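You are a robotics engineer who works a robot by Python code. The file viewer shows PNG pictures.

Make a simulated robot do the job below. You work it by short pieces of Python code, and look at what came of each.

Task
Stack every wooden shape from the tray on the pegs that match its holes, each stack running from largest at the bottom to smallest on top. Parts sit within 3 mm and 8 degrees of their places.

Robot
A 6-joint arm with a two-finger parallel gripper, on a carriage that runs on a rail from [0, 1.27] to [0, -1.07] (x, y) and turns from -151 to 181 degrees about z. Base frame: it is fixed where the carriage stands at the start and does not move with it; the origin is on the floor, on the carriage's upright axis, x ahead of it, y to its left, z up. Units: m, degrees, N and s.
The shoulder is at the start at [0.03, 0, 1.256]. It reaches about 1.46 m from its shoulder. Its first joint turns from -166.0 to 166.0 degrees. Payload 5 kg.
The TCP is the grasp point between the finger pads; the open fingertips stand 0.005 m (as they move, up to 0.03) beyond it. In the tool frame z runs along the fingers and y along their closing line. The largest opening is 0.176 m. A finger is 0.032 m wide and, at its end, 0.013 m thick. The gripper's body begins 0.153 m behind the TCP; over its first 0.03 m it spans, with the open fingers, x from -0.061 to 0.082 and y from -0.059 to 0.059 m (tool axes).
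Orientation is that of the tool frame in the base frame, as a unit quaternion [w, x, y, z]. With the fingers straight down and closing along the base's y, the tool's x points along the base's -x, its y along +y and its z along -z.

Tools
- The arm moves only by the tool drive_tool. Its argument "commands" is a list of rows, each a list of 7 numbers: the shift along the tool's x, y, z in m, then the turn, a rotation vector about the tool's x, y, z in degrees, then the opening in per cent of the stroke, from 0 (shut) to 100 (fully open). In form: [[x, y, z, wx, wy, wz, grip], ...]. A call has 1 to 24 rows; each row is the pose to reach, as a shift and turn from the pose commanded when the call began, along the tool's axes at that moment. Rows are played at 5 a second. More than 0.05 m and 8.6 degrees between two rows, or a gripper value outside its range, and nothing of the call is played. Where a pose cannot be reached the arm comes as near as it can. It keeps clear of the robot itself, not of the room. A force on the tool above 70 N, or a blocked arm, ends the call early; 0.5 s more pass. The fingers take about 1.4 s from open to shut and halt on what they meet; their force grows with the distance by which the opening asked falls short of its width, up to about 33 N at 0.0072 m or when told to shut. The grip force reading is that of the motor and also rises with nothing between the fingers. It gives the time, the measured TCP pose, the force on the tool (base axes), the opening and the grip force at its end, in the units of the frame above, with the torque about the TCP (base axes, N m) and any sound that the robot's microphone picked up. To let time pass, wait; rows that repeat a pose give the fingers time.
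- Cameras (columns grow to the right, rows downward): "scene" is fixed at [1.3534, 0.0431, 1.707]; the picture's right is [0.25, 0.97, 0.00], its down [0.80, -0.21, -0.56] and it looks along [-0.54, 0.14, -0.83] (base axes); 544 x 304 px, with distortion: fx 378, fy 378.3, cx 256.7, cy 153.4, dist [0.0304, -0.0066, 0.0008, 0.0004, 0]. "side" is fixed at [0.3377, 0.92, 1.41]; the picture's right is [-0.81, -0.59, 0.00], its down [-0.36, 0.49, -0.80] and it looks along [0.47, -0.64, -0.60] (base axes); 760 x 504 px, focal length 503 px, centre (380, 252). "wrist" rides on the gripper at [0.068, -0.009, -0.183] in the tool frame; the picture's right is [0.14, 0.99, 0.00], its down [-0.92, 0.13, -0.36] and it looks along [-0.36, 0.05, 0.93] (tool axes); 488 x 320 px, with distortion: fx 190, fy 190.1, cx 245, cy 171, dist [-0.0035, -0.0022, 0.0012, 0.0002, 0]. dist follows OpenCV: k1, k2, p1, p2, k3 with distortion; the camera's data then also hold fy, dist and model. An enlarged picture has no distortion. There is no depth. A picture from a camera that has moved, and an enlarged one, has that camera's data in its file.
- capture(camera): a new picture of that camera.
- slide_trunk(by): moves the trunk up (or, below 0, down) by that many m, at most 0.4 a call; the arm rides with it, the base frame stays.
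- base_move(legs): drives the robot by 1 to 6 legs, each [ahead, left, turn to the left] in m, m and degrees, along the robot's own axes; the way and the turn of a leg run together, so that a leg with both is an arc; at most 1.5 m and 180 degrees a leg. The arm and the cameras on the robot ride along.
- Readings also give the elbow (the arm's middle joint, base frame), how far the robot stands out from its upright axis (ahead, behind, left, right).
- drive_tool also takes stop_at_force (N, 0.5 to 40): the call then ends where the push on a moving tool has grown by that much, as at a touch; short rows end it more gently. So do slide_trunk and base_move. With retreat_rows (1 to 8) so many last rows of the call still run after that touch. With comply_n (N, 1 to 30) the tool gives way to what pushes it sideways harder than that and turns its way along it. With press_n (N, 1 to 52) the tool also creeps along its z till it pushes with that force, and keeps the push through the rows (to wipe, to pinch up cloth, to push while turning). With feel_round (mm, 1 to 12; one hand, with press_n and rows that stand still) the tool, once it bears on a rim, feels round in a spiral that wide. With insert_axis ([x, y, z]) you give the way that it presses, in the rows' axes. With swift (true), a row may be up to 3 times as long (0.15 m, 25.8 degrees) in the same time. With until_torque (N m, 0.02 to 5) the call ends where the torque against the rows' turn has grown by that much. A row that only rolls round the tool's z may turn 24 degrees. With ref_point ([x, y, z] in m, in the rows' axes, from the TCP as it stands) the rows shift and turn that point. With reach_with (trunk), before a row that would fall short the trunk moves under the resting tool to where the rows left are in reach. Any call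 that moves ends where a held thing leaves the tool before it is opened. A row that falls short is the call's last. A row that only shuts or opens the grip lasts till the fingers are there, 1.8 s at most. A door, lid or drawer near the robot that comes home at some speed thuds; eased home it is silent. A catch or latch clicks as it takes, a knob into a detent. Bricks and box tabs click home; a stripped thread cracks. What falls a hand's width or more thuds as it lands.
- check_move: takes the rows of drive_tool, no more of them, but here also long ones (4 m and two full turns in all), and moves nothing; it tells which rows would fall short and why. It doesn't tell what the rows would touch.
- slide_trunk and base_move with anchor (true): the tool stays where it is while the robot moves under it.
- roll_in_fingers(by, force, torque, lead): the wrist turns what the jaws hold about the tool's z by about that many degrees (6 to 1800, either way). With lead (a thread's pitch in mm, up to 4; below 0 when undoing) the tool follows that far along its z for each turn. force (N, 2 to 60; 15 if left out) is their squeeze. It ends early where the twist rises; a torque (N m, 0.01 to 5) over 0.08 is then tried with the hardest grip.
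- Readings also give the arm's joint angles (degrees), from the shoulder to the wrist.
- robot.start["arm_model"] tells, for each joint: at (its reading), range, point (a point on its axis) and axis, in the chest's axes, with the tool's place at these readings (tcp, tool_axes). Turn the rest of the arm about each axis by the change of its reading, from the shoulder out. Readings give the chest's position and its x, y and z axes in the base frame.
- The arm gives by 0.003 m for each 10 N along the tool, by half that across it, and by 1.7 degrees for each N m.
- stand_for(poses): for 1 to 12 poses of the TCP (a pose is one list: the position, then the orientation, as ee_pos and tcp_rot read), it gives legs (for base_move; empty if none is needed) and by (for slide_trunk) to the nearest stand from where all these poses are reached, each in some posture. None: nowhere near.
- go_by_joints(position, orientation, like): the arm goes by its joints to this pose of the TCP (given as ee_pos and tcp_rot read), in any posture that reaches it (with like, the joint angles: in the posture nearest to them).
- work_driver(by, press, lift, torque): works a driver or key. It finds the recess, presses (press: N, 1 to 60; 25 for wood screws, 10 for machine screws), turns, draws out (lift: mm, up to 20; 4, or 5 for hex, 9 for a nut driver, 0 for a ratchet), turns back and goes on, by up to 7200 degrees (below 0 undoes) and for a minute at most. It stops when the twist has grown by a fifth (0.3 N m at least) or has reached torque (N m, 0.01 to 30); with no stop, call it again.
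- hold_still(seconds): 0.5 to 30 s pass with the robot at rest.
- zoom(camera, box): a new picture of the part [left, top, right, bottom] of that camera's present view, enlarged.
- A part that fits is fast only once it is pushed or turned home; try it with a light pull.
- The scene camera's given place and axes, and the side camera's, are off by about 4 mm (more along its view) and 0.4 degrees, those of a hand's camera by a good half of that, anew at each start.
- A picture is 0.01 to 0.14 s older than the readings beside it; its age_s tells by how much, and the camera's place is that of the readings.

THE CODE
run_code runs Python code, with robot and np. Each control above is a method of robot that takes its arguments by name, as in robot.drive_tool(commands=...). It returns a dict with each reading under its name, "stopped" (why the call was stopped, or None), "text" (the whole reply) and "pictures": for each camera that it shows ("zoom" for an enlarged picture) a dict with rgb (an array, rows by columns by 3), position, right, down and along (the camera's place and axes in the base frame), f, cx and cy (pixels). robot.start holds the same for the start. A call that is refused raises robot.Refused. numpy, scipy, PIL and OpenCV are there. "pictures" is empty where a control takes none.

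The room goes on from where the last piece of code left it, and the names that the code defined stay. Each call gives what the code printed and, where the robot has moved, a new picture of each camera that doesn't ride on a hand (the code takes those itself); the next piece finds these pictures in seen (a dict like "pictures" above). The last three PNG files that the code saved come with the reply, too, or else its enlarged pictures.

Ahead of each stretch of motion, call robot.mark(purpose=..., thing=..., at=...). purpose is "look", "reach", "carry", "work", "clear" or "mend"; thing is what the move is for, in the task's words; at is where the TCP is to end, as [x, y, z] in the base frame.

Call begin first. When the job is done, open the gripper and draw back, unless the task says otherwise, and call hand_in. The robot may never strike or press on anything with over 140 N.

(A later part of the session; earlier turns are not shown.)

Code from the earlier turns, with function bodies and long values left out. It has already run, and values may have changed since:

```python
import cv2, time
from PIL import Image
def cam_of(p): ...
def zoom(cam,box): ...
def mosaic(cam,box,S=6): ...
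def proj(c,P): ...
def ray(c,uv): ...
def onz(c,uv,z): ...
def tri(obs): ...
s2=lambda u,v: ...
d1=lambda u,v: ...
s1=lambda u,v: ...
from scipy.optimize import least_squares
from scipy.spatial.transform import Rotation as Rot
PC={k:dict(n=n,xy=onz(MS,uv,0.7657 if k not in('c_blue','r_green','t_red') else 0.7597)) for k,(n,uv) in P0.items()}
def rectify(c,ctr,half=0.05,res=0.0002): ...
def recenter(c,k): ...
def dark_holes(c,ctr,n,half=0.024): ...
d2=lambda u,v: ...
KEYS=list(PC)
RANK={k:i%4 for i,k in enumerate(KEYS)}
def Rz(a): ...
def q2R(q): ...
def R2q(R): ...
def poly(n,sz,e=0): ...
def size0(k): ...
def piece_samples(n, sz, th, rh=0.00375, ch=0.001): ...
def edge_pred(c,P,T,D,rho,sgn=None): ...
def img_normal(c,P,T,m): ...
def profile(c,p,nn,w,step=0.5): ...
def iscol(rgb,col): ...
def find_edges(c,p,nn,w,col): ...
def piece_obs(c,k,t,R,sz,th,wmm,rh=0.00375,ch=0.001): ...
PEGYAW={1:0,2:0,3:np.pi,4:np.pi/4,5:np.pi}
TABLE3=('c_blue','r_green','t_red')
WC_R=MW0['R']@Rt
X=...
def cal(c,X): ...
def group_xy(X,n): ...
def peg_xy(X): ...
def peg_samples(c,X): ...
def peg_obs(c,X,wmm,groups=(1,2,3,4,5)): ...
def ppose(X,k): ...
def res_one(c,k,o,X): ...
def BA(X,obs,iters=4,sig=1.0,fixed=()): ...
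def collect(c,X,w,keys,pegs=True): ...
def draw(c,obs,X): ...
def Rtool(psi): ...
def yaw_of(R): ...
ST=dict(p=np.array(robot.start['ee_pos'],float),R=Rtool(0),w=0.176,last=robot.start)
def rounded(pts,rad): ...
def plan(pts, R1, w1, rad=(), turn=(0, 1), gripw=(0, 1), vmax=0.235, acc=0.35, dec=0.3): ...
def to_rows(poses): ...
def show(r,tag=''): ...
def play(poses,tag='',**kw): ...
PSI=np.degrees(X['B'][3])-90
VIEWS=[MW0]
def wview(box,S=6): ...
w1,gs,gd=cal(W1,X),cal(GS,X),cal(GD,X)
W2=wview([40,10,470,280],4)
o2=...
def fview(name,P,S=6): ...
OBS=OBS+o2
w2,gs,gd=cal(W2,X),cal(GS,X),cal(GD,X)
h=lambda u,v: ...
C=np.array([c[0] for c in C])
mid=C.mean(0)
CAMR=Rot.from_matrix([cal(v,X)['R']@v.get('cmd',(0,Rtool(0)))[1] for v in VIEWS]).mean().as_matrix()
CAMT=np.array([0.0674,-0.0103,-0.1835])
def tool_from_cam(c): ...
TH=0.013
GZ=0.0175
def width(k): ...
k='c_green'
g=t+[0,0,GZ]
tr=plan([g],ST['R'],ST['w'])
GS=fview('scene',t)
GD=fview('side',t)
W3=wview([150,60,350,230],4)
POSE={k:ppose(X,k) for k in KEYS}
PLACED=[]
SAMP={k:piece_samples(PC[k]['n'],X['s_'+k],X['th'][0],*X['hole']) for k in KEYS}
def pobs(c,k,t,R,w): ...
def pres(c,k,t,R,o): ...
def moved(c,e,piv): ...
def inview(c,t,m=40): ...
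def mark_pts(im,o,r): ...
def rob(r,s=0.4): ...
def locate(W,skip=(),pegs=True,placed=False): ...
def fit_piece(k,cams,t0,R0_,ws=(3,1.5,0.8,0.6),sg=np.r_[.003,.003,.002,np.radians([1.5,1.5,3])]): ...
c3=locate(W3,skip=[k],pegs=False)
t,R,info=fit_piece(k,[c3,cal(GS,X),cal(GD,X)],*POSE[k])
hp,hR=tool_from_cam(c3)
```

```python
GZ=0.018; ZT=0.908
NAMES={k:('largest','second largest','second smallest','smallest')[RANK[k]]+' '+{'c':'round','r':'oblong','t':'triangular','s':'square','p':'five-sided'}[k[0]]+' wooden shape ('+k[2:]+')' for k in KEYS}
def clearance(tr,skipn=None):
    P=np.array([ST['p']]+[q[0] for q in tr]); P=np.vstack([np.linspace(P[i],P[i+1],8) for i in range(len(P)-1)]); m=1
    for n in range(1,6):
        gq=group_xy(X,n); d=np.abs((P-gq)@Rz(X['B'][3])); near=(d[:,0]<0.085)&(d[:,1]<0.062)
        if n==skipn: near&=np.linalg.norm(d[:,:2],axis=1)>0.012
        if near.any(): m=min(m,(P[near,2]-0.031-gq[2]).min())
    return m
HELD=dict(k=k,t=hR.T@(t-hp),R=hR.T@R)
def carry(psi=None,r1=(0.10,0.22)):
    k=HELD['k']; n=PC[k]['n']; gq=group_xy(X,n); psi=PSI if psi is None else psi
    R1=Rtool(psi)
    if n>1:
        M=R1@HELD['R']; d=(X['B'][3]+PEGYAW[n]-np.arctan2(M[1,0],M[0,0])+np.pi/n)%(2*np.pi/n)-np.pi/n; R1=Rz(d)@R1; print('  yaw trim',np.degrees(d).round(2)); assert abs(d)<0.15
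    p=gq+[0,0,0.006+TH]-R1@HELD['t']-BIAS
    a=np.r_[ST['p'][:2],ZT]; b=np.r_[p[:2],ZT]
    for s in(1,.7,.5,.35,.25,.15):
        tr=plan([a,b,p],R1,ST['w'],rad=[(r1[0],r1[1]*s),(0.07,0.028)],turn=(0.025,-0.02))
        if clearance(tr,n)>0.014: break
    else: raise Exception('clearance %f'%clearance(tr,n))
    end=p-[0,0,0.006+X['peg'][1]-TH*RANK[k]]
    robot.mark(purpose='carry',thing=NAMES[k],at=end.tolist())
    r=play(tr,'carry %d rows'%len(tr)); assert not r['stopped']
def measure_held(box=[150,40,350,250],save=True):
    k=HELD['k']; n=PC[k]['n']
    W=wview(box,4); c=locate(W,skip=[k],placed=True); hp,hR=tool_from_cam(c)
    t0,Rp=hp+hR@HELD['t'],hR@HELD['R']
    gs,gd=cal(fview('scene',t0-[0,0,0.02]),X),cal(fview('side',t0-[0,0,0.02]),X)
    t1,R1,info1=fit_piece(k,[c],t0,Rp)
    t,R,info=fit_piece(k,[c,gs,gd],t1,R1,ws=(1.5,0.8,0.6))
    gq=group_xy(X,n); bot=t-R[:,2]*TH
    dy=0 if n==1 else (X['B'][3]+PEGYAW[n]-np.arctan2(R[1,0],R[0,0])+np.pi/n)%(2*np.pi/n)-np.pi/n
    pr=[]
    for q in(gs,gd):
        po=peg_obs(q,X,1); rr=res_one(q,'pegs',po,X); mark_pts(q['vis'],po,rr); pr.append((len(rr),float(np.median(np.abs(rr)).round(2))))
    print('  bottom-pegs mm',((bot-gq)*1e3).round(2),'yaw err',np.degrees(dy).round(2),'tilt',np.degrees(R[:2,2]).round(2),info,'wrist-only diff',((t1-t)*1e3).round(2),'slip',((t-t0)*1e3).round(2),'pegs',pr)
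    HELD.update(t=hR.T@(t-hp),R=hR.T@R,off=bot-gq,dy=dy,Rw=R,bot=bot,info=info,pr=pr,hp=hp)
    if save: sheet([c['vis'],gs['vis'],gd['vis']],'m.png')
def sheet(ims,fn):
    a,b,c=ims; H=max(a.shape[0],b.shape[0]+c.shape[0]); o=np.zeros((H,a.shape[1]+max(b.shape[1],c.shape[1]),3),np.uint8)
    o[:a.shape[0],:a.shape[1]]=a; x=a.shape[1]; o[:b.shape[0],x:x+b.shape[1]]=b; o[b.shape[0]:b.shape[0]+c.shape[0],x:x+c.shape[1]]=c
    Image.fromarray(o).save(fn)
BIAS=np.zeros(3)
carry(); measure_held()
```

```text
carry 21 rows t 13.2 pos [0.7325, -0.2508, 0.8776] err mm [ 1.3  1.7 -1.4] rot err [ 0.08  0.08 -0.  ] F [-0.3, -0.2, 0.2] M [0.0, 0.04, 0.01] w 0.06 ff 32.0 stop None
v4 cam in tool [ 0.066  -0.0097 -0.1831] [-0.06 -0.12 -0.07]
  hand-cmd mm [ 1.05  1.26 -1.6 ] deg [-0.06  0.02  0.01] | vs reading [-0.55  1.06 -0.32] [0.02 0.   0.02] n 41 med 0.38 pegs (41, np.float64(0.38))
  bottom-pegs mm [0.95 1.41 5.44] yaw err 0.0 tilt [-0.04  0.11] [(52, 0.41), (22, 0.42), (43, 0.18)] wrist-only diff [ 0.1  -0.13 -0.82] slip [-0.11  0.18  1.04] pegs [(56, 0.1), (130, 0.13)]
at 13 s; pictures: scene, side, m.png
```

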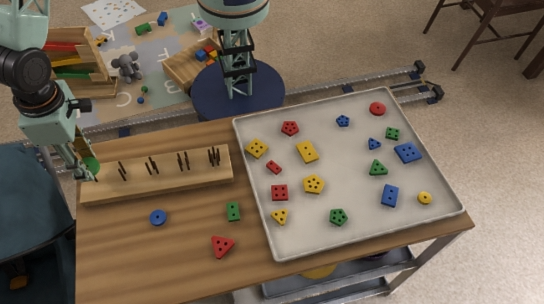

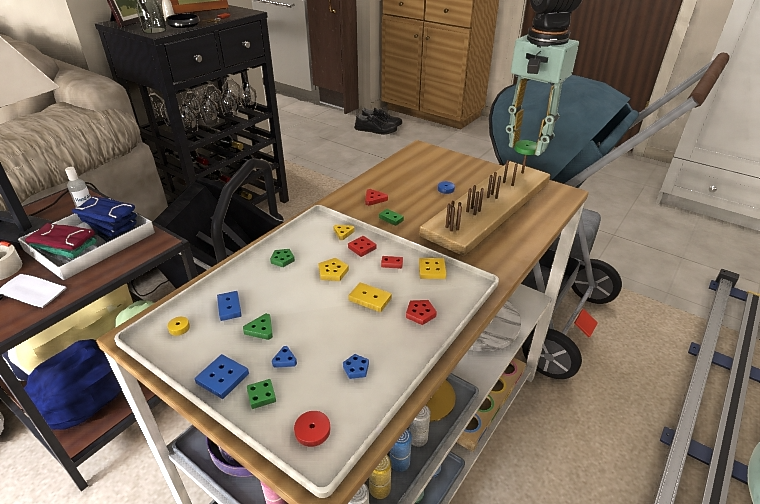

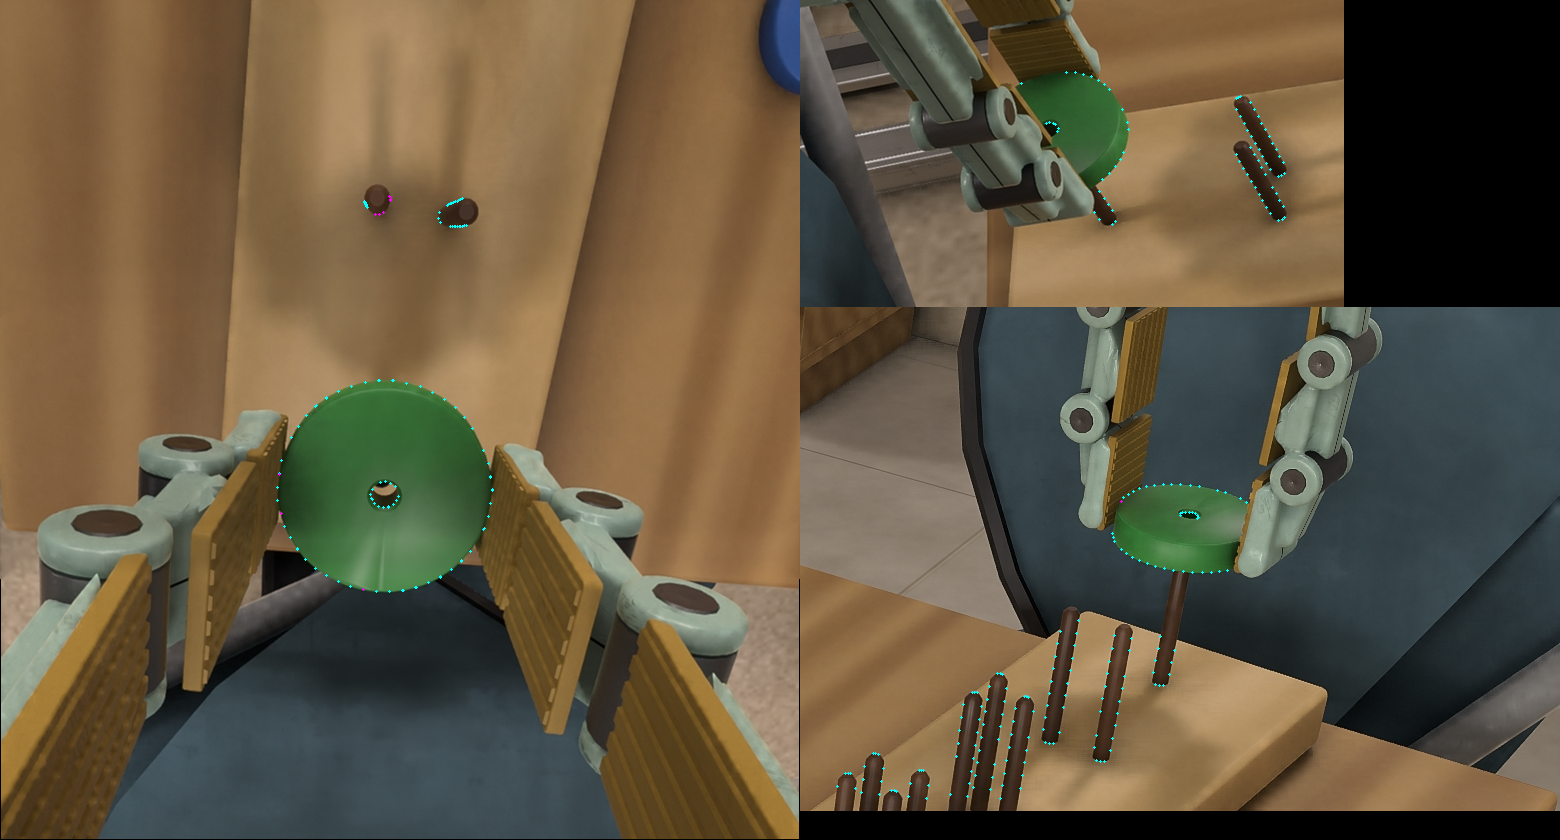

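```python
def measure_held(box=[110,0,440,250],save=True):
    k=HELD['k']; n=PC[k]['n']
    W=wview(box,4); c=locate(W,skip=[k],placed=True); hp,hR=tool_from_cam(c)
    t0,Rp=hp+hR@HELD['t'],hR@HELD['R']
    gs,gd=cal(fview('scene',t0-[0,0,0.02]),X),cal(fview('side',t0-[0,0,0.02]),X)
    t1,R1,info1=fit_piece(k,[c],t0,Rp)
    t,R,info=fit_piece(k,[gs,gd],t1,R1,ws=(2,1,0.7),sg=np.r_[.001,.001,.001,np.radians([0.7,0.7,0.1])])
    gq=group_xy(X,n); bot=t-R[:,2]*TH
    dy=0 if n==1 else (X['B'][3]+PEGYAW[n]-np.arctan2(R[1,0],R[0,0])+np.pi/n)%(2*np.pi/n)-np.pi/n
    pr=[]
    for q in(gs,gd):
        po=peg_obs(q,X,1); rr=res_one(q,'pegs',po,X); mark_pts(q['vis'],po,rr); pr.append((len(rr),float(np.median(np.abs(rr)).round(2))))
    print('  bottom-pegs mm',((bot-gq)*1e3).round(2),'yaw err',np.degrees(dy).round(2),'tilt',np.degrees(R[:2,2]).round(2),info1+info,'wrist-only diff',((t1-t)*1e3).round(2),'slip',((t1-t0)*1e3).round(2),'pegs',pr)
    HELD.update(t=hR.T@(t1-hp),R=hR.T@R1,off=bot-gq,dy=dy,Rw=R,bot=bot,info=info,pr=pr,hp=hp,diff=t1-t)
    if save: sheet([c['vis'][:850,100:1000],gs['vis'],gd['vis']],'m.png')
measure_held()
def insert(gain=1.0):
    k=HELD['k']; n=PC[k]['n']; off=HELD['off']
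    assert np.linalg.norm(off[:2])<0.004 and off[2]>0.003 and np.linalg.norm(HELD['diff'][:2])<0.0012 and abs(HELD['dy'])<0.06 and np.linalg.norm(HELD['Rw'][:2,2])<0.03
    dR=Rz(HELD['dy']); arm=HELD['bot']-HELD['hp']; sh=-gain*off-(dR@arm-arm); sh[2]=0
    depth=off[2]+X['peg'][1]-TH*RANK[k]; R1=dR@ST['R']
    m=int(np.ceil((depth-0.005)/0.0049)); zs=np.r_[0.0025,np.linspace(0.0025,depth-0.0025,m+1)[1:],depth]
    tr=[(ST['p']+sh-[0,0,z],R1,ST['w']) for z in zs]
    robot.mark(purpose='carry',thing=NAMES[k],at=tr[-1][0].tolist())
    return play(tr,'insert',stop_at_force=10)
def check_seated(save=True):
    k=HELD['k']; n=PC[k]['n']; gq=group_xy(X,n); t0=gq-[0,0,X['peg'][1]-TH*(RANK[k]+1)]; Rp=Rz(X['B'][3]+PEGYAW[n])
    gs,gd=cal(fview('scene',t0+[0,0,0.01]),X),cal(fview('side',t0+[0,0,0.01]),X)
    t,R,info=fit_piece(k,[gs,gd],t0,Rp,ws=(2,1,0.7)); pr=[]
    for q in(gs,gd):
        po=peg_obs(q,X,1); rr=res_one(q,'pegs',po,X); mark_pts(q['vis'],po,rr); pr.append((len(rr),float(np.median(np.abs(rr)).round(2))))
    print('  seat err mm',((t-t0)*1e3).round(2),'deg',np.degrees(Rot.from_matrix(R@Rp.T).as_rotvec()).round(2),info,'pegs',pr)
    if save: sheet([gd['vis'],gs['vis'],gs['img'][:1]],'n.png')
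    POSE[k]=(t,R); return t-t0,pr
r=insert(); check_seated()
```

```text
v5 cam in tool [ 0.066  -0.0097 -0.1831] [-0.06 -0.12 -0.07]
  hand-cmd mm [ 0.89  1.21 -0.57] deg [-0.01  0.03  0.03] | vs reading [-0.71  1.01  0.71] [0.07 0.   0.04] n 143 med 0.15 pegs (82, np.float64(0.23))
  bottom-pegs mm [0.83 1.11 5.39] yaw err 0.0 tilt [0.05 0.15] [(59, 0.11), (30, 0.08), (45, 0.1)] wrist-only diff [0.05 0.1  0.25] slip [ 0.12 -0.15 -0.84] pegs [(56, 0.1), (122, 0.12)]
insert t 16.5 pos [0.7309, -0.253, 0.8108] err mm [ 0.5  0.6 -1.9] rot err [ 0.08  0.08 -0.  ] F [-0.4, 0.0, 0.3] M [-0.06, -0.05, 0.02] w 0.06 ff 32.8 stop None
  seat err mm [-0.3  -0.11 -0.14] deg [-0.41 -0.23  0.  ] [(22, 0.1), (32, 0.14)] pegs [(54, 0.07), (184, 0.13)]
at 17 s; pictures: scene, side, m.png, n.png
```

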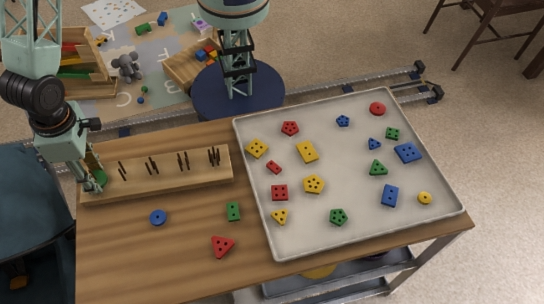

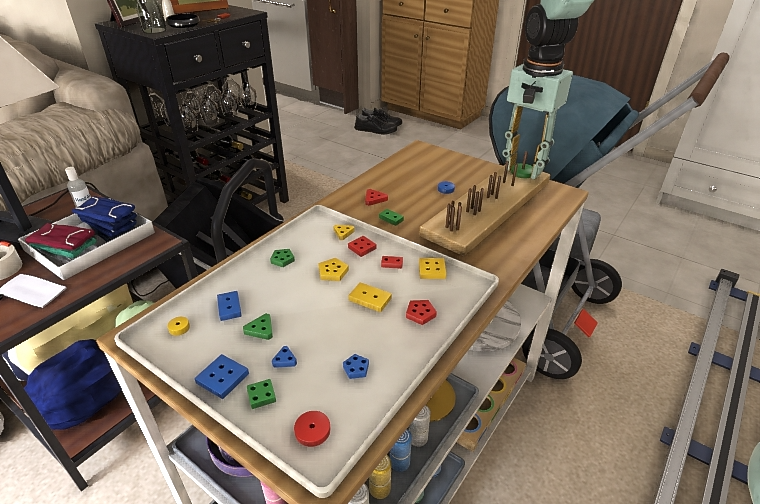

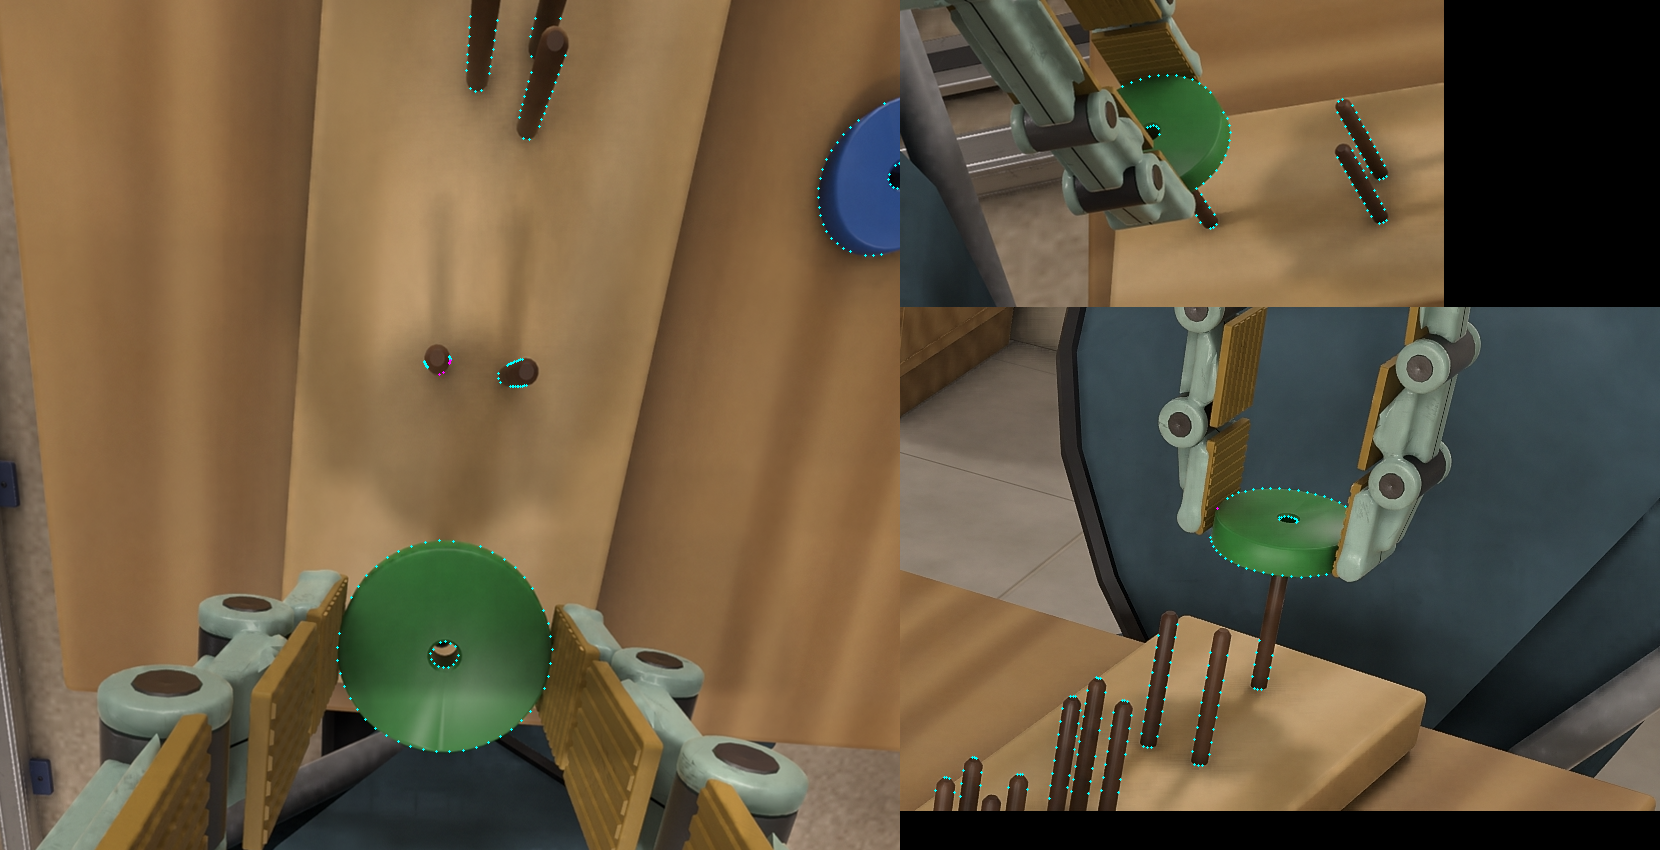

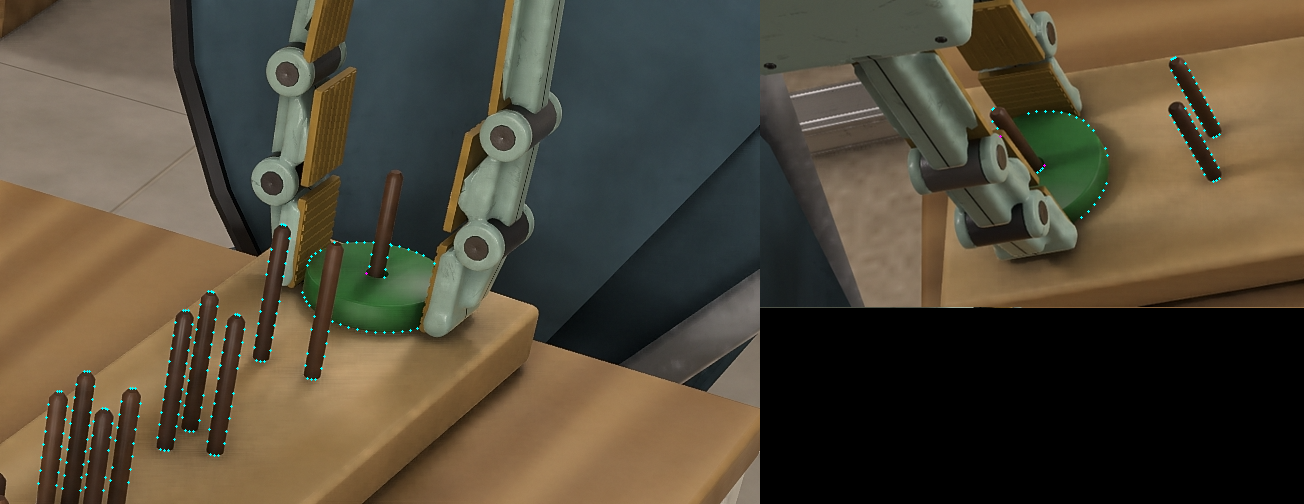

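```python
def outline(k):
    V,_=poly(PC[k]['n'],X['s_'+k]); t,R=POSE[k]; return V@R[:2,:2].T+t[:2]
RIM=np.array([[0.6003,0.1665],[0.593,0.691],[1.061,0.699],[1.068,0.173]])
def dense(V): return np.vstack([np.linspace(V[i],V[(i+1)%len(V)],20) for i in range(len(V))])
def sdist(V,pts): V=(V*1e3).astype(np.float32); return np.array([-cv2.pointPolygonTest(V,(float(p[0]*1e3),float(p[1]*1e3)),True) for p in pts])
def grasp_pose(k,al,slide=0):
    # al: direction (deg) of the closing line that will point along the board's +x
    n=PC[k]['n']; t,R=POSE[k]; a,b=X['s_'+k]; u=Rz(np.radians(al))[:,0]; v=Rz(np.radians(al))[:,1]
    V=outline(k)-t[:2]; s=V@u[:2]
    return t+u*(s.max()+s.min())/2+v*slide+[0,0,GZ],al-90
def finger_clear(k,al,slide,margin,others):
    g,psi=grasp_pose(k,al,slide); R=Rz(np.radians(al))[:2,:2]; h=width(k)/2+margin; m=[]
    for s in(-1,1):
        F=dense(np.array([[s*h,-.017],[s*(h+.013),-.017],[s*(h+.013),.017],[s*h,.017]])@R.T+g[:2])
        m+=[(sdist(outline(o),F).min(),o) for o in others if np.linalg.norm(POSE[o][0]-g)<0.15]
        m.append(((-sdist(RIM,F)).min() if k not in TABLE3 else sdist(RIM,F).min()-8,'rim'))
    return min(m)
for i,k2 in enumerate(KEYS[1:],1):
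    n=PC[k2]['n']; y=np.degrees(X['p_'+k2][2])
    als=[PSI+90] if n==1 else [a for a in ((y-np.degrees(PEGYAW[n])+j*360/n+180)%360-180 for j in range(n)) if -75<a<130]
    print(k2,round(width(k2),4),[(round(a,1),*[(round(float(q[0]),1),q[1]) for q in [finger_clear(k2,a,0,0.006,KEYS[i+1:])]]) for a in sorted(map(float,als))])
for al in(35.2,-54.8):
    print([(s,finger_clear('s_yellow',al,s,0.005,KEYS[14:])) for s in(0,0.004,0.008)])
Image.fromarray(zoom('side',[395,240,480,296])['rgb']).save('a.png');Image.fromarray(zoom('scene',[380,125,450,165])['rgb']).save('b.png')
```

```text
c_red 0.0519 [(-3.6, (29.0, 'rim'))]
c_blue 0.0439 [(-3.6, (246.8, 'rim'))]
c_yellow 0.0359 [(-3.6, (23.4, 'rim'))]
r_yellow 0.0709 [(8.2, (19.8, 'p_red'))]
r_blue 0.0619 [(-35.4, (18.1, 't_green'))]
r_green 0.053 [(-4.0, (29.8, 't_red'))]
r_red 0.0439 [(30.5, (14.0, 's_yellow'))]
t_red 0.0554 [(33.9, (82.0, 'rim'))]
t_green 0.0487 [(-9.7, (20.2, 't_blue')), (110.3, (42.0, 't_blue'))]
t_yellow 0.0422 [(-59.7, (4.7, 'rim')), (60.3, (-3.6, 'rim'))]
t_blue 0.0357 [(10.5, (30.8, 's_blue'))]
s_blue 0.06 [(5.1, (1.6, 's_green')), (95.1, (0.0, 'rim'))]
s_yellow 0.0526 [(-54.9, (-5.8, 'rim')), (35.1, (1.6, 'rim')), (125.1, (-5.8, 'rim'))]
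s_red 0.0451 [(-11.7, (38.0, 'rim')), (78.3, (19.4, 'rim'))]
s_green 0.0381 [(-32.3, (27.0, 'rim')), (57.7, (20.9, 'rim'))]
p_yellow 0.0606 [(-24.2, (44.9, 'p_green')), (47.8, (44.2, 'p_green')), (119.8, (69.9, 'p_green'))]
p_red 0.0542 [(-50.5, (32.0, 'rim')), (21.5, (24.1, 'rim')), (93.5, (56.9, 'rim'))]
p_green 0.0478 [(-44.2, (30.1, 'rim')), (27.8, (27.0, 'rim')), (99.8, (46.8, 'rim'))]
p_blue 0.0416 [(-9.3, (48.6, 'rim')), (62.7, (58.1, 'rim'))]
[(0, (np.float64(2.1076333033192594), 'rim')), (0.004, (np.float64(5.407929041163141), 'rim')), (0.008, (np.float64(8.708240036322689), 'rim'))]
[(0, (np.float64(-4.993786723875501), 'rim')), (0.004, (np.float64(-2.7337064405428952), 'rim')), (0.008, (np.float64(-0.47361005172229637), 'rim'))]
at 17 s; pictures: a.png, b.png
```

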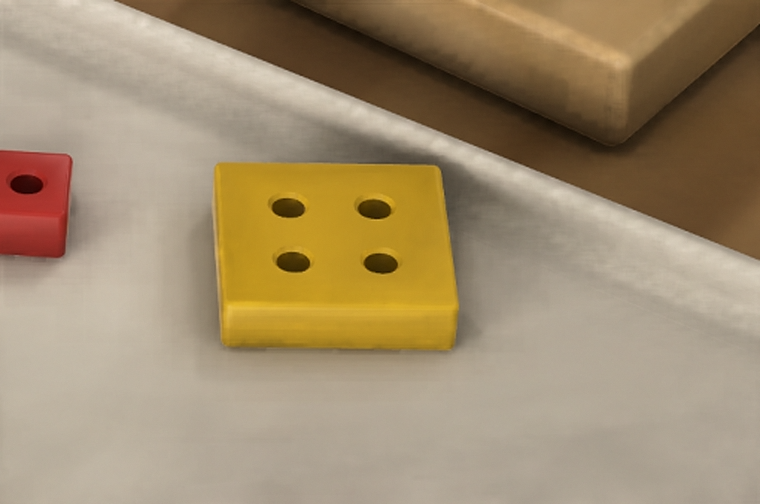

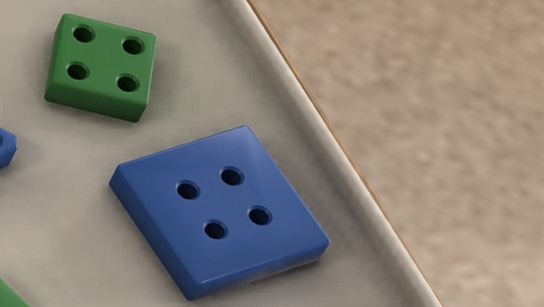

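```python
def fitplan(pts,R1,w1,maxrows,**kw):
    for vm,a,d in((0.235,0.35,0.3),(0.246,0.45,0.4),(0.248,0.6,0.5),(0.248,0.8,0.6)):
        tr=plan(pts,R1,w1,vmax=vm,acc=a,dec=d,**kw)
        if len(tr)<=maxrows: break
    return tr
def release():
    k=HELD['k']; robot.mark(purpose='clear',thing=NAMES[k],at=ST['p'].tolist())
    r=play([(ST['p'],ST['R'],width(k)+0.012)],'open'); PLACED.append(k); HELD['k']=None
    assert r['gripper_width']>width(k)+0.008
ERR=[(np.array([0.775,0.474]),np.array([-0.2,0.4,-0.6])*1e-3),(np.array([0.731,-0.253]),np.array([0.7,1.05,-0.65])*1e-3)]
def bias(p):
    w=np.array([1/(np.linalg.norm(a-p[:2])+0.04)**3 for a,_ in ERR]); return w@np.array([e for _,e in ERR])/w.sum()
def reach(k,al,slide=0,margin=0.006,hover=0):
    g,psi=grasp_pose(k,al,slide); G.update(k=k,g=g,psi=psi); p=g-bias(g); e=p+[0,0,hover]
    n0=PC[PLACED[-1]]['n']; a=np.r_[ST['p'][:2],ZT]; b=np.r_[p[:2],ZT-0.01]; up=ZT-ST['p'][2]
    for s in(1,.7,.5,.35,.25,.15):
        tr=fitplan([a,b,e],Rtool(psi),width(k)+2*margin,24,rad=[(0.04,0.06),(0.25*s,0.08-hover*0.6)],turn=(up,-0.05),gripw=(up,-0.08))
        if clearance(tr,n0)>0.012: break
    else: raise Exception('clearance %f'%clearance(tr,n0))
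    G['closed']=not hover and len(tr)<24
    if G['closed']: tr.append((e,Rtool(psi),width(k)-0.008))
    txt=robot.check_move(commands=to_rows(tr))['text']; assert 'every row' in txt,txt
    robot.mark(purpose='reach',thing=NAMES[k],at=p.tolist())
    r=play(tr,'reach %d rows'%len(tr)); assert not r['stopped']
G={}
def look_in(box=[110,0,440,250]):
    W=wview(box,4); c=locate(W,pegs=False); hp,hR=tool_from_cam(c); G['e']=hp-ST['p']; G['c']=c; return c
def down_and_grip():
    k=G['k']; p=G['g']-G['e']; robot.mark(purpose='reach',thing=NAMES[k],at=p.tolist())
    tr=plan([np.r_[p[:2],ST['p'][2]-0.012],p],ST['R'],ST['w'],rad=[(0.006,0.006)])+[(p,ST['R'],width(k)-0.008)]
    r=play(tr,'grip'); assert not r['stopped']; G['closed']=True
def gripped(save=True):
    k=G['k']
    if not G['closed']: play([(ST['p'],ST['R'],width(k)-0.008)],'close')
    r=ST['last']
    W=wview([110,0,440,250],4); gs,gd=cal(fview('scene',POSE[k][0]),X),cal(fview('side',POSE[k][0]),X)
    t,R,info=fit_piece(k,[gs,gd],*POSE[k]); print('  piece moved mm',((t-POSE[k][0])*1e3).round(2),np.degrees(Rot.from_matrix(R@POSE[k][1].T).as_rotvec()).round(2),info)
    POSE[k]=(t,R); c=locate(W,pegs=False); hp,hR=tool_from_cam(c); ERR.append((ST['p'][:2].copy(),hp-ST['p']))
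    t,R,info=fit_piece(k,[c,gs,gd],t,R,ws=(1,0.6))
    HELD.clear(); HELD.update(k=k,t=hR.T@(t-hp),R=hR.T@R); print('  in hand mm',(HELD['t']*1e3).round(2),'tilt',np.degrees(HELD['R'][:2,2]).round(2),info)
    if save: sheet([c['vis'][:850,100:1000],gs['vis'],gd['vis']],'g.png')
    assert abs(r['gripper_width']-width(k))<0.003 and r['finger_force']>20
release(); reach('c_red',PSI+90,hover=0.035); c=look_in(); Image.fromarray(c['vis']).save('a.png')
```

```text
open t 17.3 pos [0.7308, -0.253, 0.8106] err mm [ 0.4  0.6 -2.1] rot err [ 0.17  0.16 -0.  ] F [0.3, 0.5, -0.6] M [-0.01, -0.01, 0.02] w 0.0717 ff 0.0 stop None
reach 24 rows t 23.1 pos [0.6696, 0.6292, 0.8258] err mm [ 0.5 -0.6  0.9] rot err [-0.09 -0.24 -0.08] F [-0.1, -0.3, 1.1] M [-0.01, 0.02, 0.02] w 0.0656 ff 0.1 stop None
v6 cam in tool [ 0.0675 -0.0088 -0.1833] [-0.02  0.07  0.04]
  hand-cmd mm [-0.33 -1.1   0.67] deg [-0.09 -0.23 -0.13] | vs reading [-1.77 -1.06 -0.36] [-0.03  0.04  0.07] n 488 med 0.11 pegs None
at 23 s; pictures: scene, side, a.png
```

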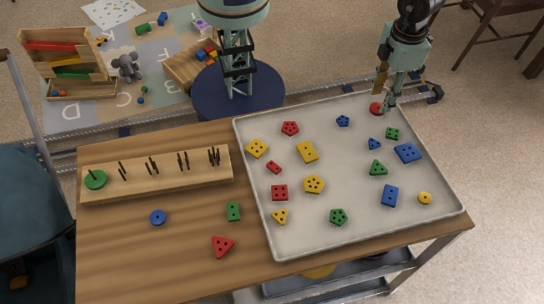

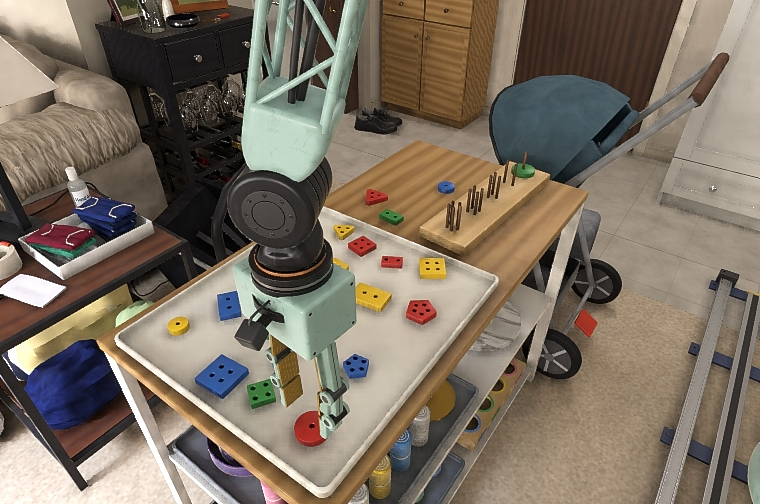

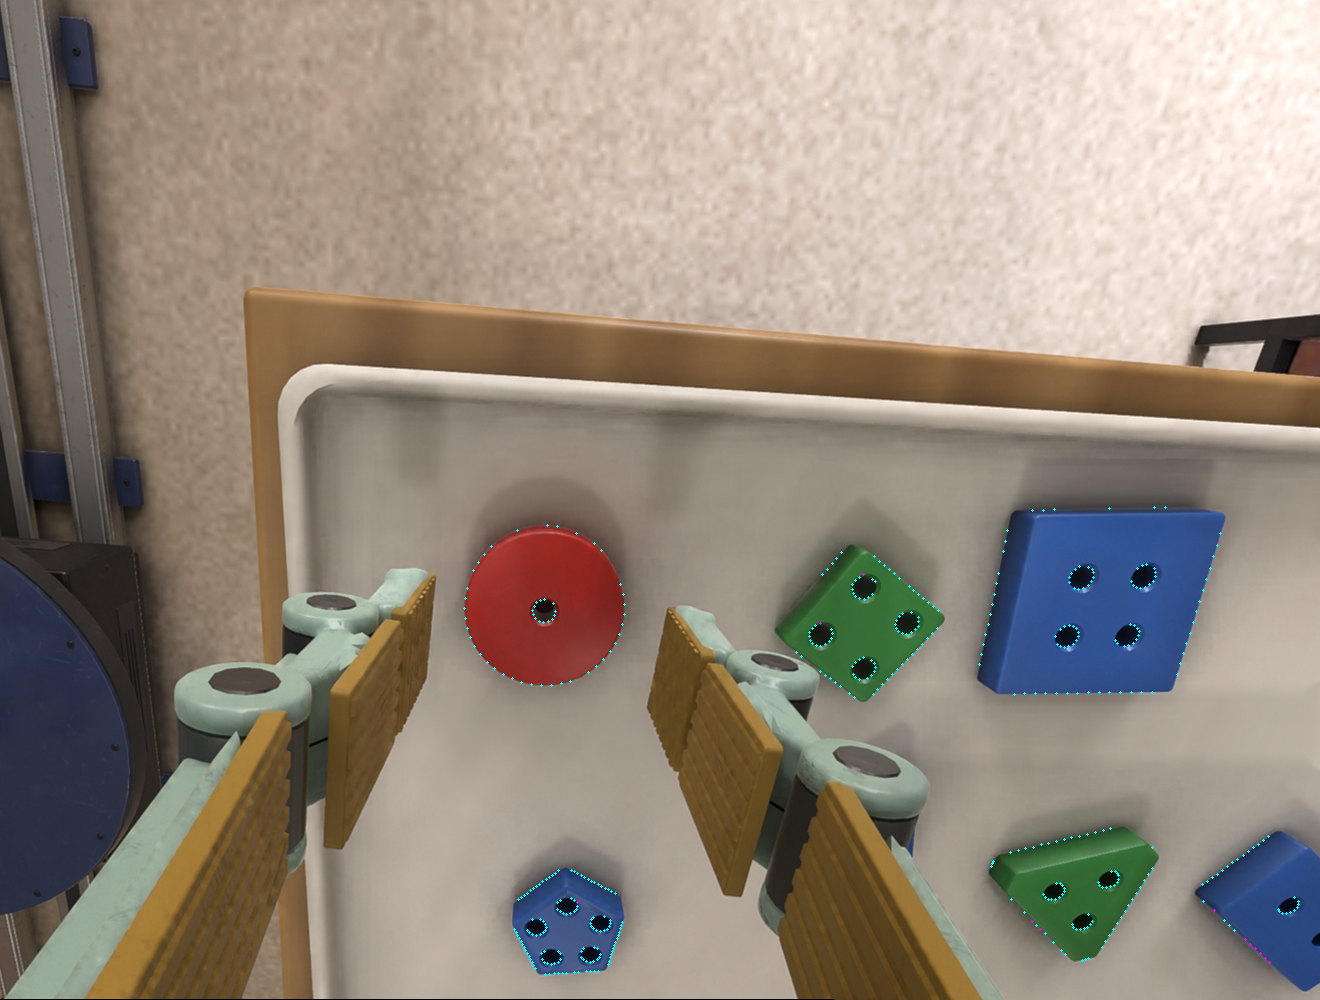

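```python
G['e']=np.r_[G['e'][:2]*0.6,-0.0005]
down_and_grip(); gripped()
def carry(psi=None):
    k=HELD['k']; n=PC[k]['n']; gq=group_xy(X,n); psi=PSI if psi is None else psi
    R1=Rtool(psi)
    if n>1:
        M=R1@HELD['R']; d=(X['B'][3]+PEGYAW[n]-np.arctan2(M[1,0],M[0,0])+np.pi/n)%(2*np.pi/n)-np.pi/n; R1=Rz(d)@R1; print('  yaw trim',np.degrees(d).round(2)); assert abs(d)<0.15
    p=gq+[0,0,0.006+TH]-R1@HELD['t']-BIAS
    a=np.r_[ST['p'][:2],ZT]; b=np.r_[p[:2],ZT]
    for s in(1,.7,.5,.35,.25,.15,.1):
        tr=fitplan([a,b,p],R1,ST['w'],24,rad=[(0.10,0.22*s),(0.07,0.028)],turn=(0.025,-0.02))
        if clearance(tr,n)>0.014: break
    else: raise Exception('clearance %f'%clearance(tr,n))
    end=p-[0,0,0.006+X['peg'][1]-TH*RANK[k]]
    txt=robot.check_move(commands=to_rows(tr))['text']; assert 'every row' in txt,txt
    robot.mark(purpose='carry',thing=NAMES[k],at=end.tolist())
    r=play(tr,'carry %d rows'%len(tr)); assert not r['stopped']
BIAS=np.array([0.0006,0.001,-0.0006])
carry(); measure_held()
```

```text
grip t 25.5 pos [0.6712, 0.6304, 0.7893] err mm [ 2.  -0.5 -0.5] rot err [-0.17 -0.16 -0.08] F [-0.3, 0.0, -0.4] M [-0.01, 0.0, -0.02] w 0.0516 ff 32.1 stop None
v7 cam in tool [ 0.0673 -0.0096 -0.1841] [-0.06  0.06 -0.1 ]
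  piece moved mm [0.99 0.01 0.03] [ 0.31 -0.17 -0.  ] [(33, 0.13), (36, 0.23)]
  hand-cmd mm [ 0.65 -0.6   0.47] deg [-0.13 -0.21 -0.12] | vs reading [-1.89 -0.51  0.03] [ 0.03  0.01 -0.06] n 368 med 0.12 pegs None
  in hand mm [-0.01  0.1  18.96] tilt [-0.42  0.13] [(48, 0.17), (31, 0.12), (34, 0.21)]
carry 23 rows t 30.6 pos [0.732, -0.2526, 0.8811] err mm [ 1.4  1.3 -0.9] rot err [-0.17 -0.16 -0.  ] F [-0.1, 0.0, -0.9] M [-0.03, -0.02, 0.03] w 0.0516 ff 32.2 stop None
v8 cam in tool [ 0.0661 -0.0104 -0.1833] [-0.04 -0.03  0.09]
  hand-cmd mm [0.77 0.99 0.12] deg [-0.18 -0.26 -0.1 ] | vs reading [0.05 0.67 0.76] [ 0.07 -0.06  0.07] n 152 med 0.15 pegs (80, np.float64(0.23))
  bottom-pegs mm [ 0.35 -0.19  6.51] yaw err 0.0 tilt [-0.14  0.24] [(57, 0.15), (29, 0.11), (40, 0.08)] wrist-only diff [-0.07  0.35  0.81] slip [-0.    0.28  0.61] pegs [(49, 0.07), (107, 0.19)]
at 31 s; pictures: scene, side, g.png, m.png
```

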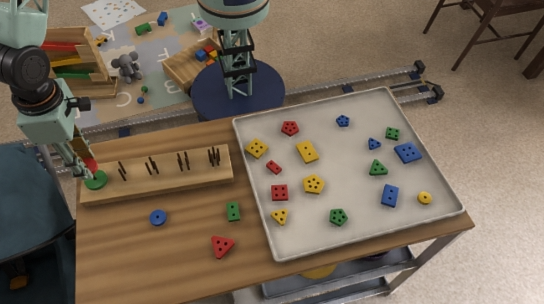

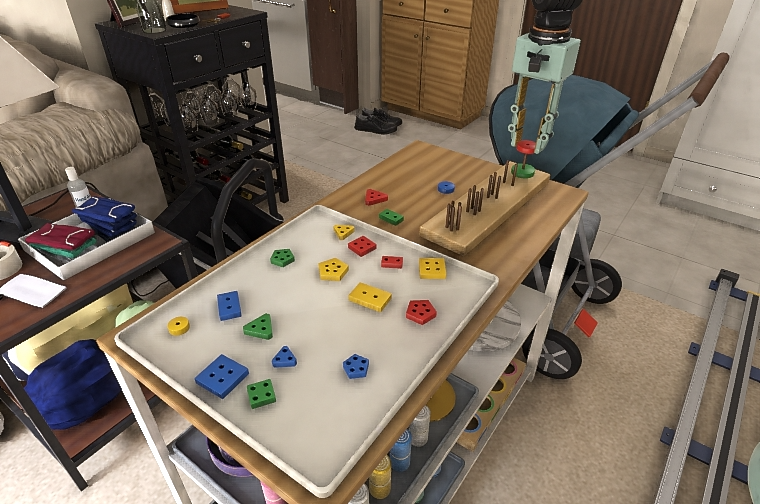

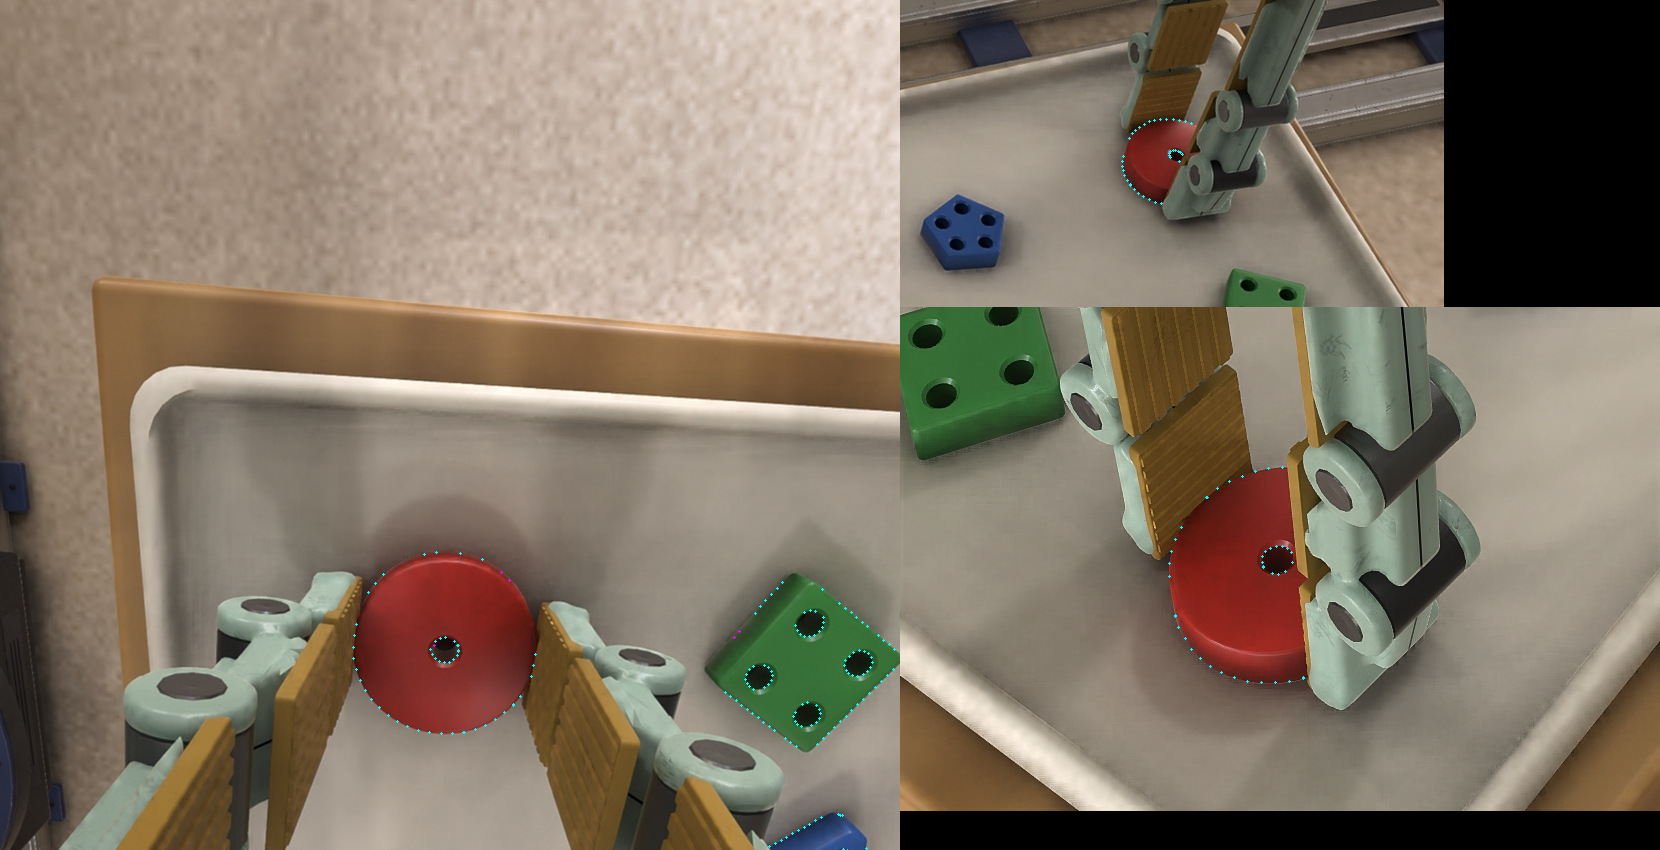

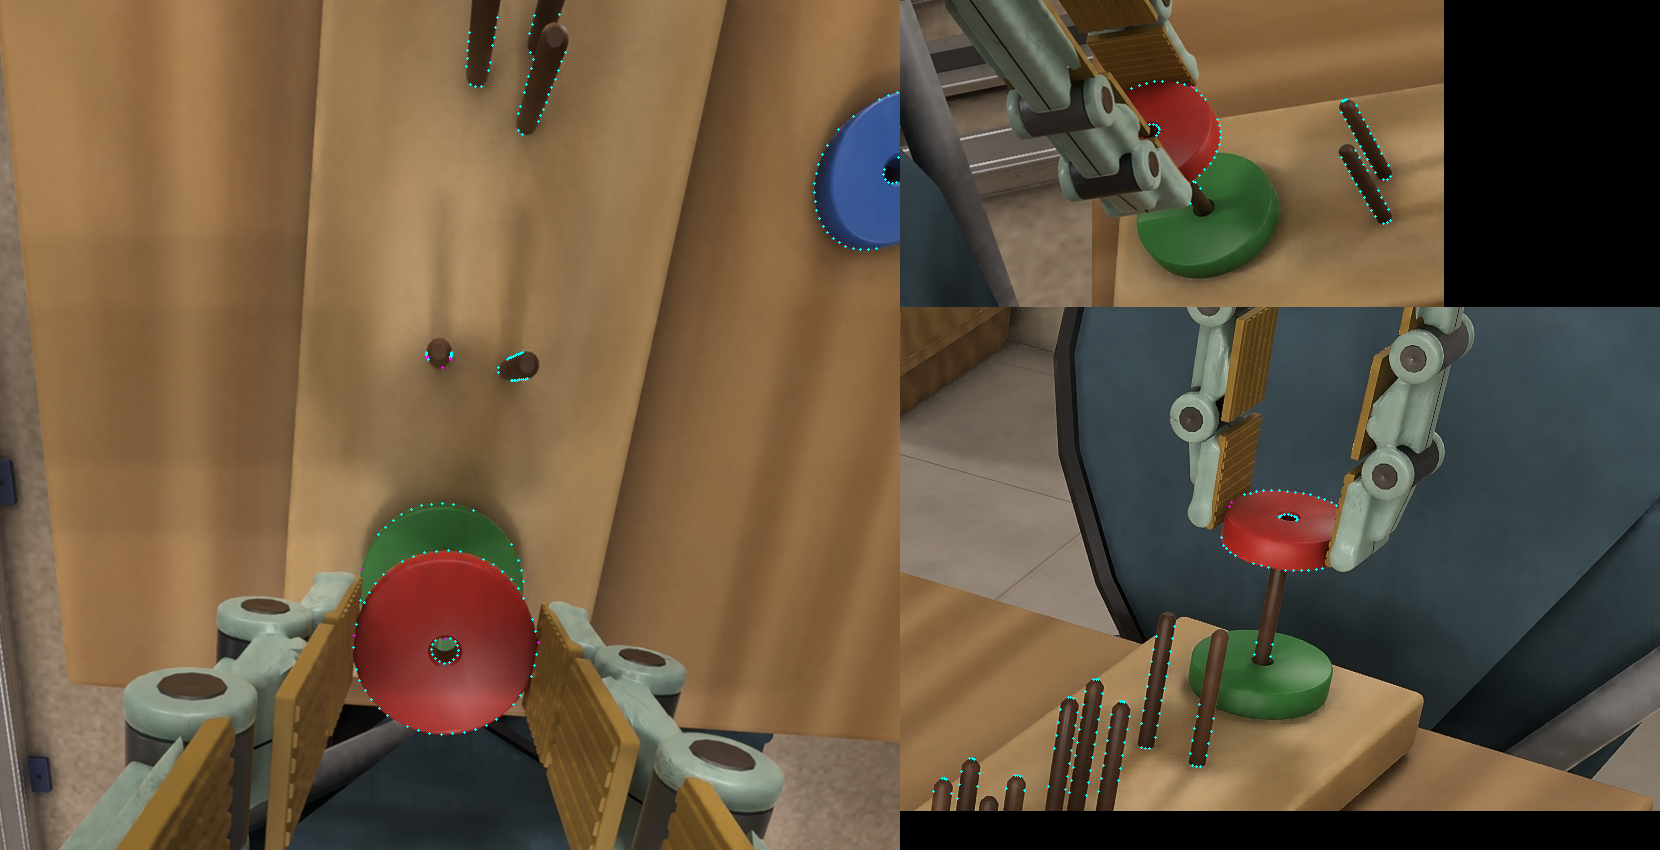

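```python
def rebase(c):
    hp,hR=tool_from_cam(c); ST['p']=hp; ST['R']=hR
_gripped=gripped
def gripped(save=True):
    k=G['k']
    if not G['closed']: play([(ST['p'],ST['R'],width(k)-0.008)],'close')
    r=ST['last']
    W=wview([90,0,440,260],4); gs,gd=cal(fview('scene',POSE[k][0]),X),cal(fview('side',POSE[k][0]),X)
    t,R,info=fit_piece(k,[gs,gd],*POSE[k]); print('  piece moved mm',((t-POSE[k][0])*1e3).round(2),np.degrees(Rot.from_matrix(R@POSE[k][1].T).as_rotvec()).round(2),info)
    POSE[k]=(t,R); c=locate(W,pegs=True); hp,hR=tool_from_cam(c); rebase(c)
    t,R,info=fit_piece(k,[c,gs,gd],t,R,ws=(1,0.6))
    HELD.clear(); HELD.update(k=k,t=hR.T@(t-hp),R=hR.T@R); print('  in hand mm',(HELD['t']*1e3).round(2),'tilt',np.degrees(HELD['R'][:2,2]).round(2),info)
    if save: sheet([c['vis'][:850,180:1080],gs['vis'],gd['vis']],'g.png')
    assert abs(r['gripper_width']-width(k))<0.003 and r['finger_force']>20
def bias(p): return np.zeros(3)
def seat():
    r=insert(); e,pr=check_seated(); assert not r['stopped'] and abs(e[2])<0.0015
    release()
seat(); reach('c_blue',PSI+90); gripped()
```

```text
insert t 33.5 pos [0.7322, -0.253, 0.8259] err mm [ 2.   0.7 -1.6] rot err [-0.08 -0.08 -0.08] F [-0.8, -0.4, 1.4] M [0.03, 0.03, 0.02] w 0.0516 ff 32.2 stop None
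  seat err mm [ 0.33 -0.24  0.07] deg [-0.01  0.06  0.  ] [(24, 0.12), (28, 0.1)] pegs [(48, 0.13), (164, 0.12)]
open t 34.3 pos [0.7322, -0.253, 0.8259] err mm [ 2.   0.7 -1.6] rot err [-0.09 -0.24 -0.08] F [0.7, -0.9, 0.2] M [-0.01, 0.0, -0.01] w 0.0635 ff 0.1 stop None
reach 13 rows t 38.3 pos [0.8748, -0.1038, 0.7828] err mm [ 1.9  0.8 -0.5] rot err [ 0.17  0.16 -0.16] F [0.5, 0.6, 2.3] M [0.02, 0.0, -0.02] w 0.044 ff 31.9 stop None
v9 cam in tool [ 0.0658 -0.0095 -0.1825] [-0.19  0.03 -0.06]
  piece moved mm [0.7  0.05 0.09] [ 0.07 -0.32 -0.  ] [(17, 0.13), (40, 0.07)]
  hand-cmd mm [0.69 0.27 0.02] deg [ 0.13  0.07 -0.19] | vs reading [-2.06  0.75  1.18] [-0.01  0.1  -0.01] n 189 med 0.12 pegs (83, np.float64(0.12))
  in hand mm [-0.25  0.06 17.92] tilt [-0.   -0.41] [(59, 0.13), (16, 0.11), (39, 0.07)]
at 38 s; pictures: scene, side, n.png, g.png
```

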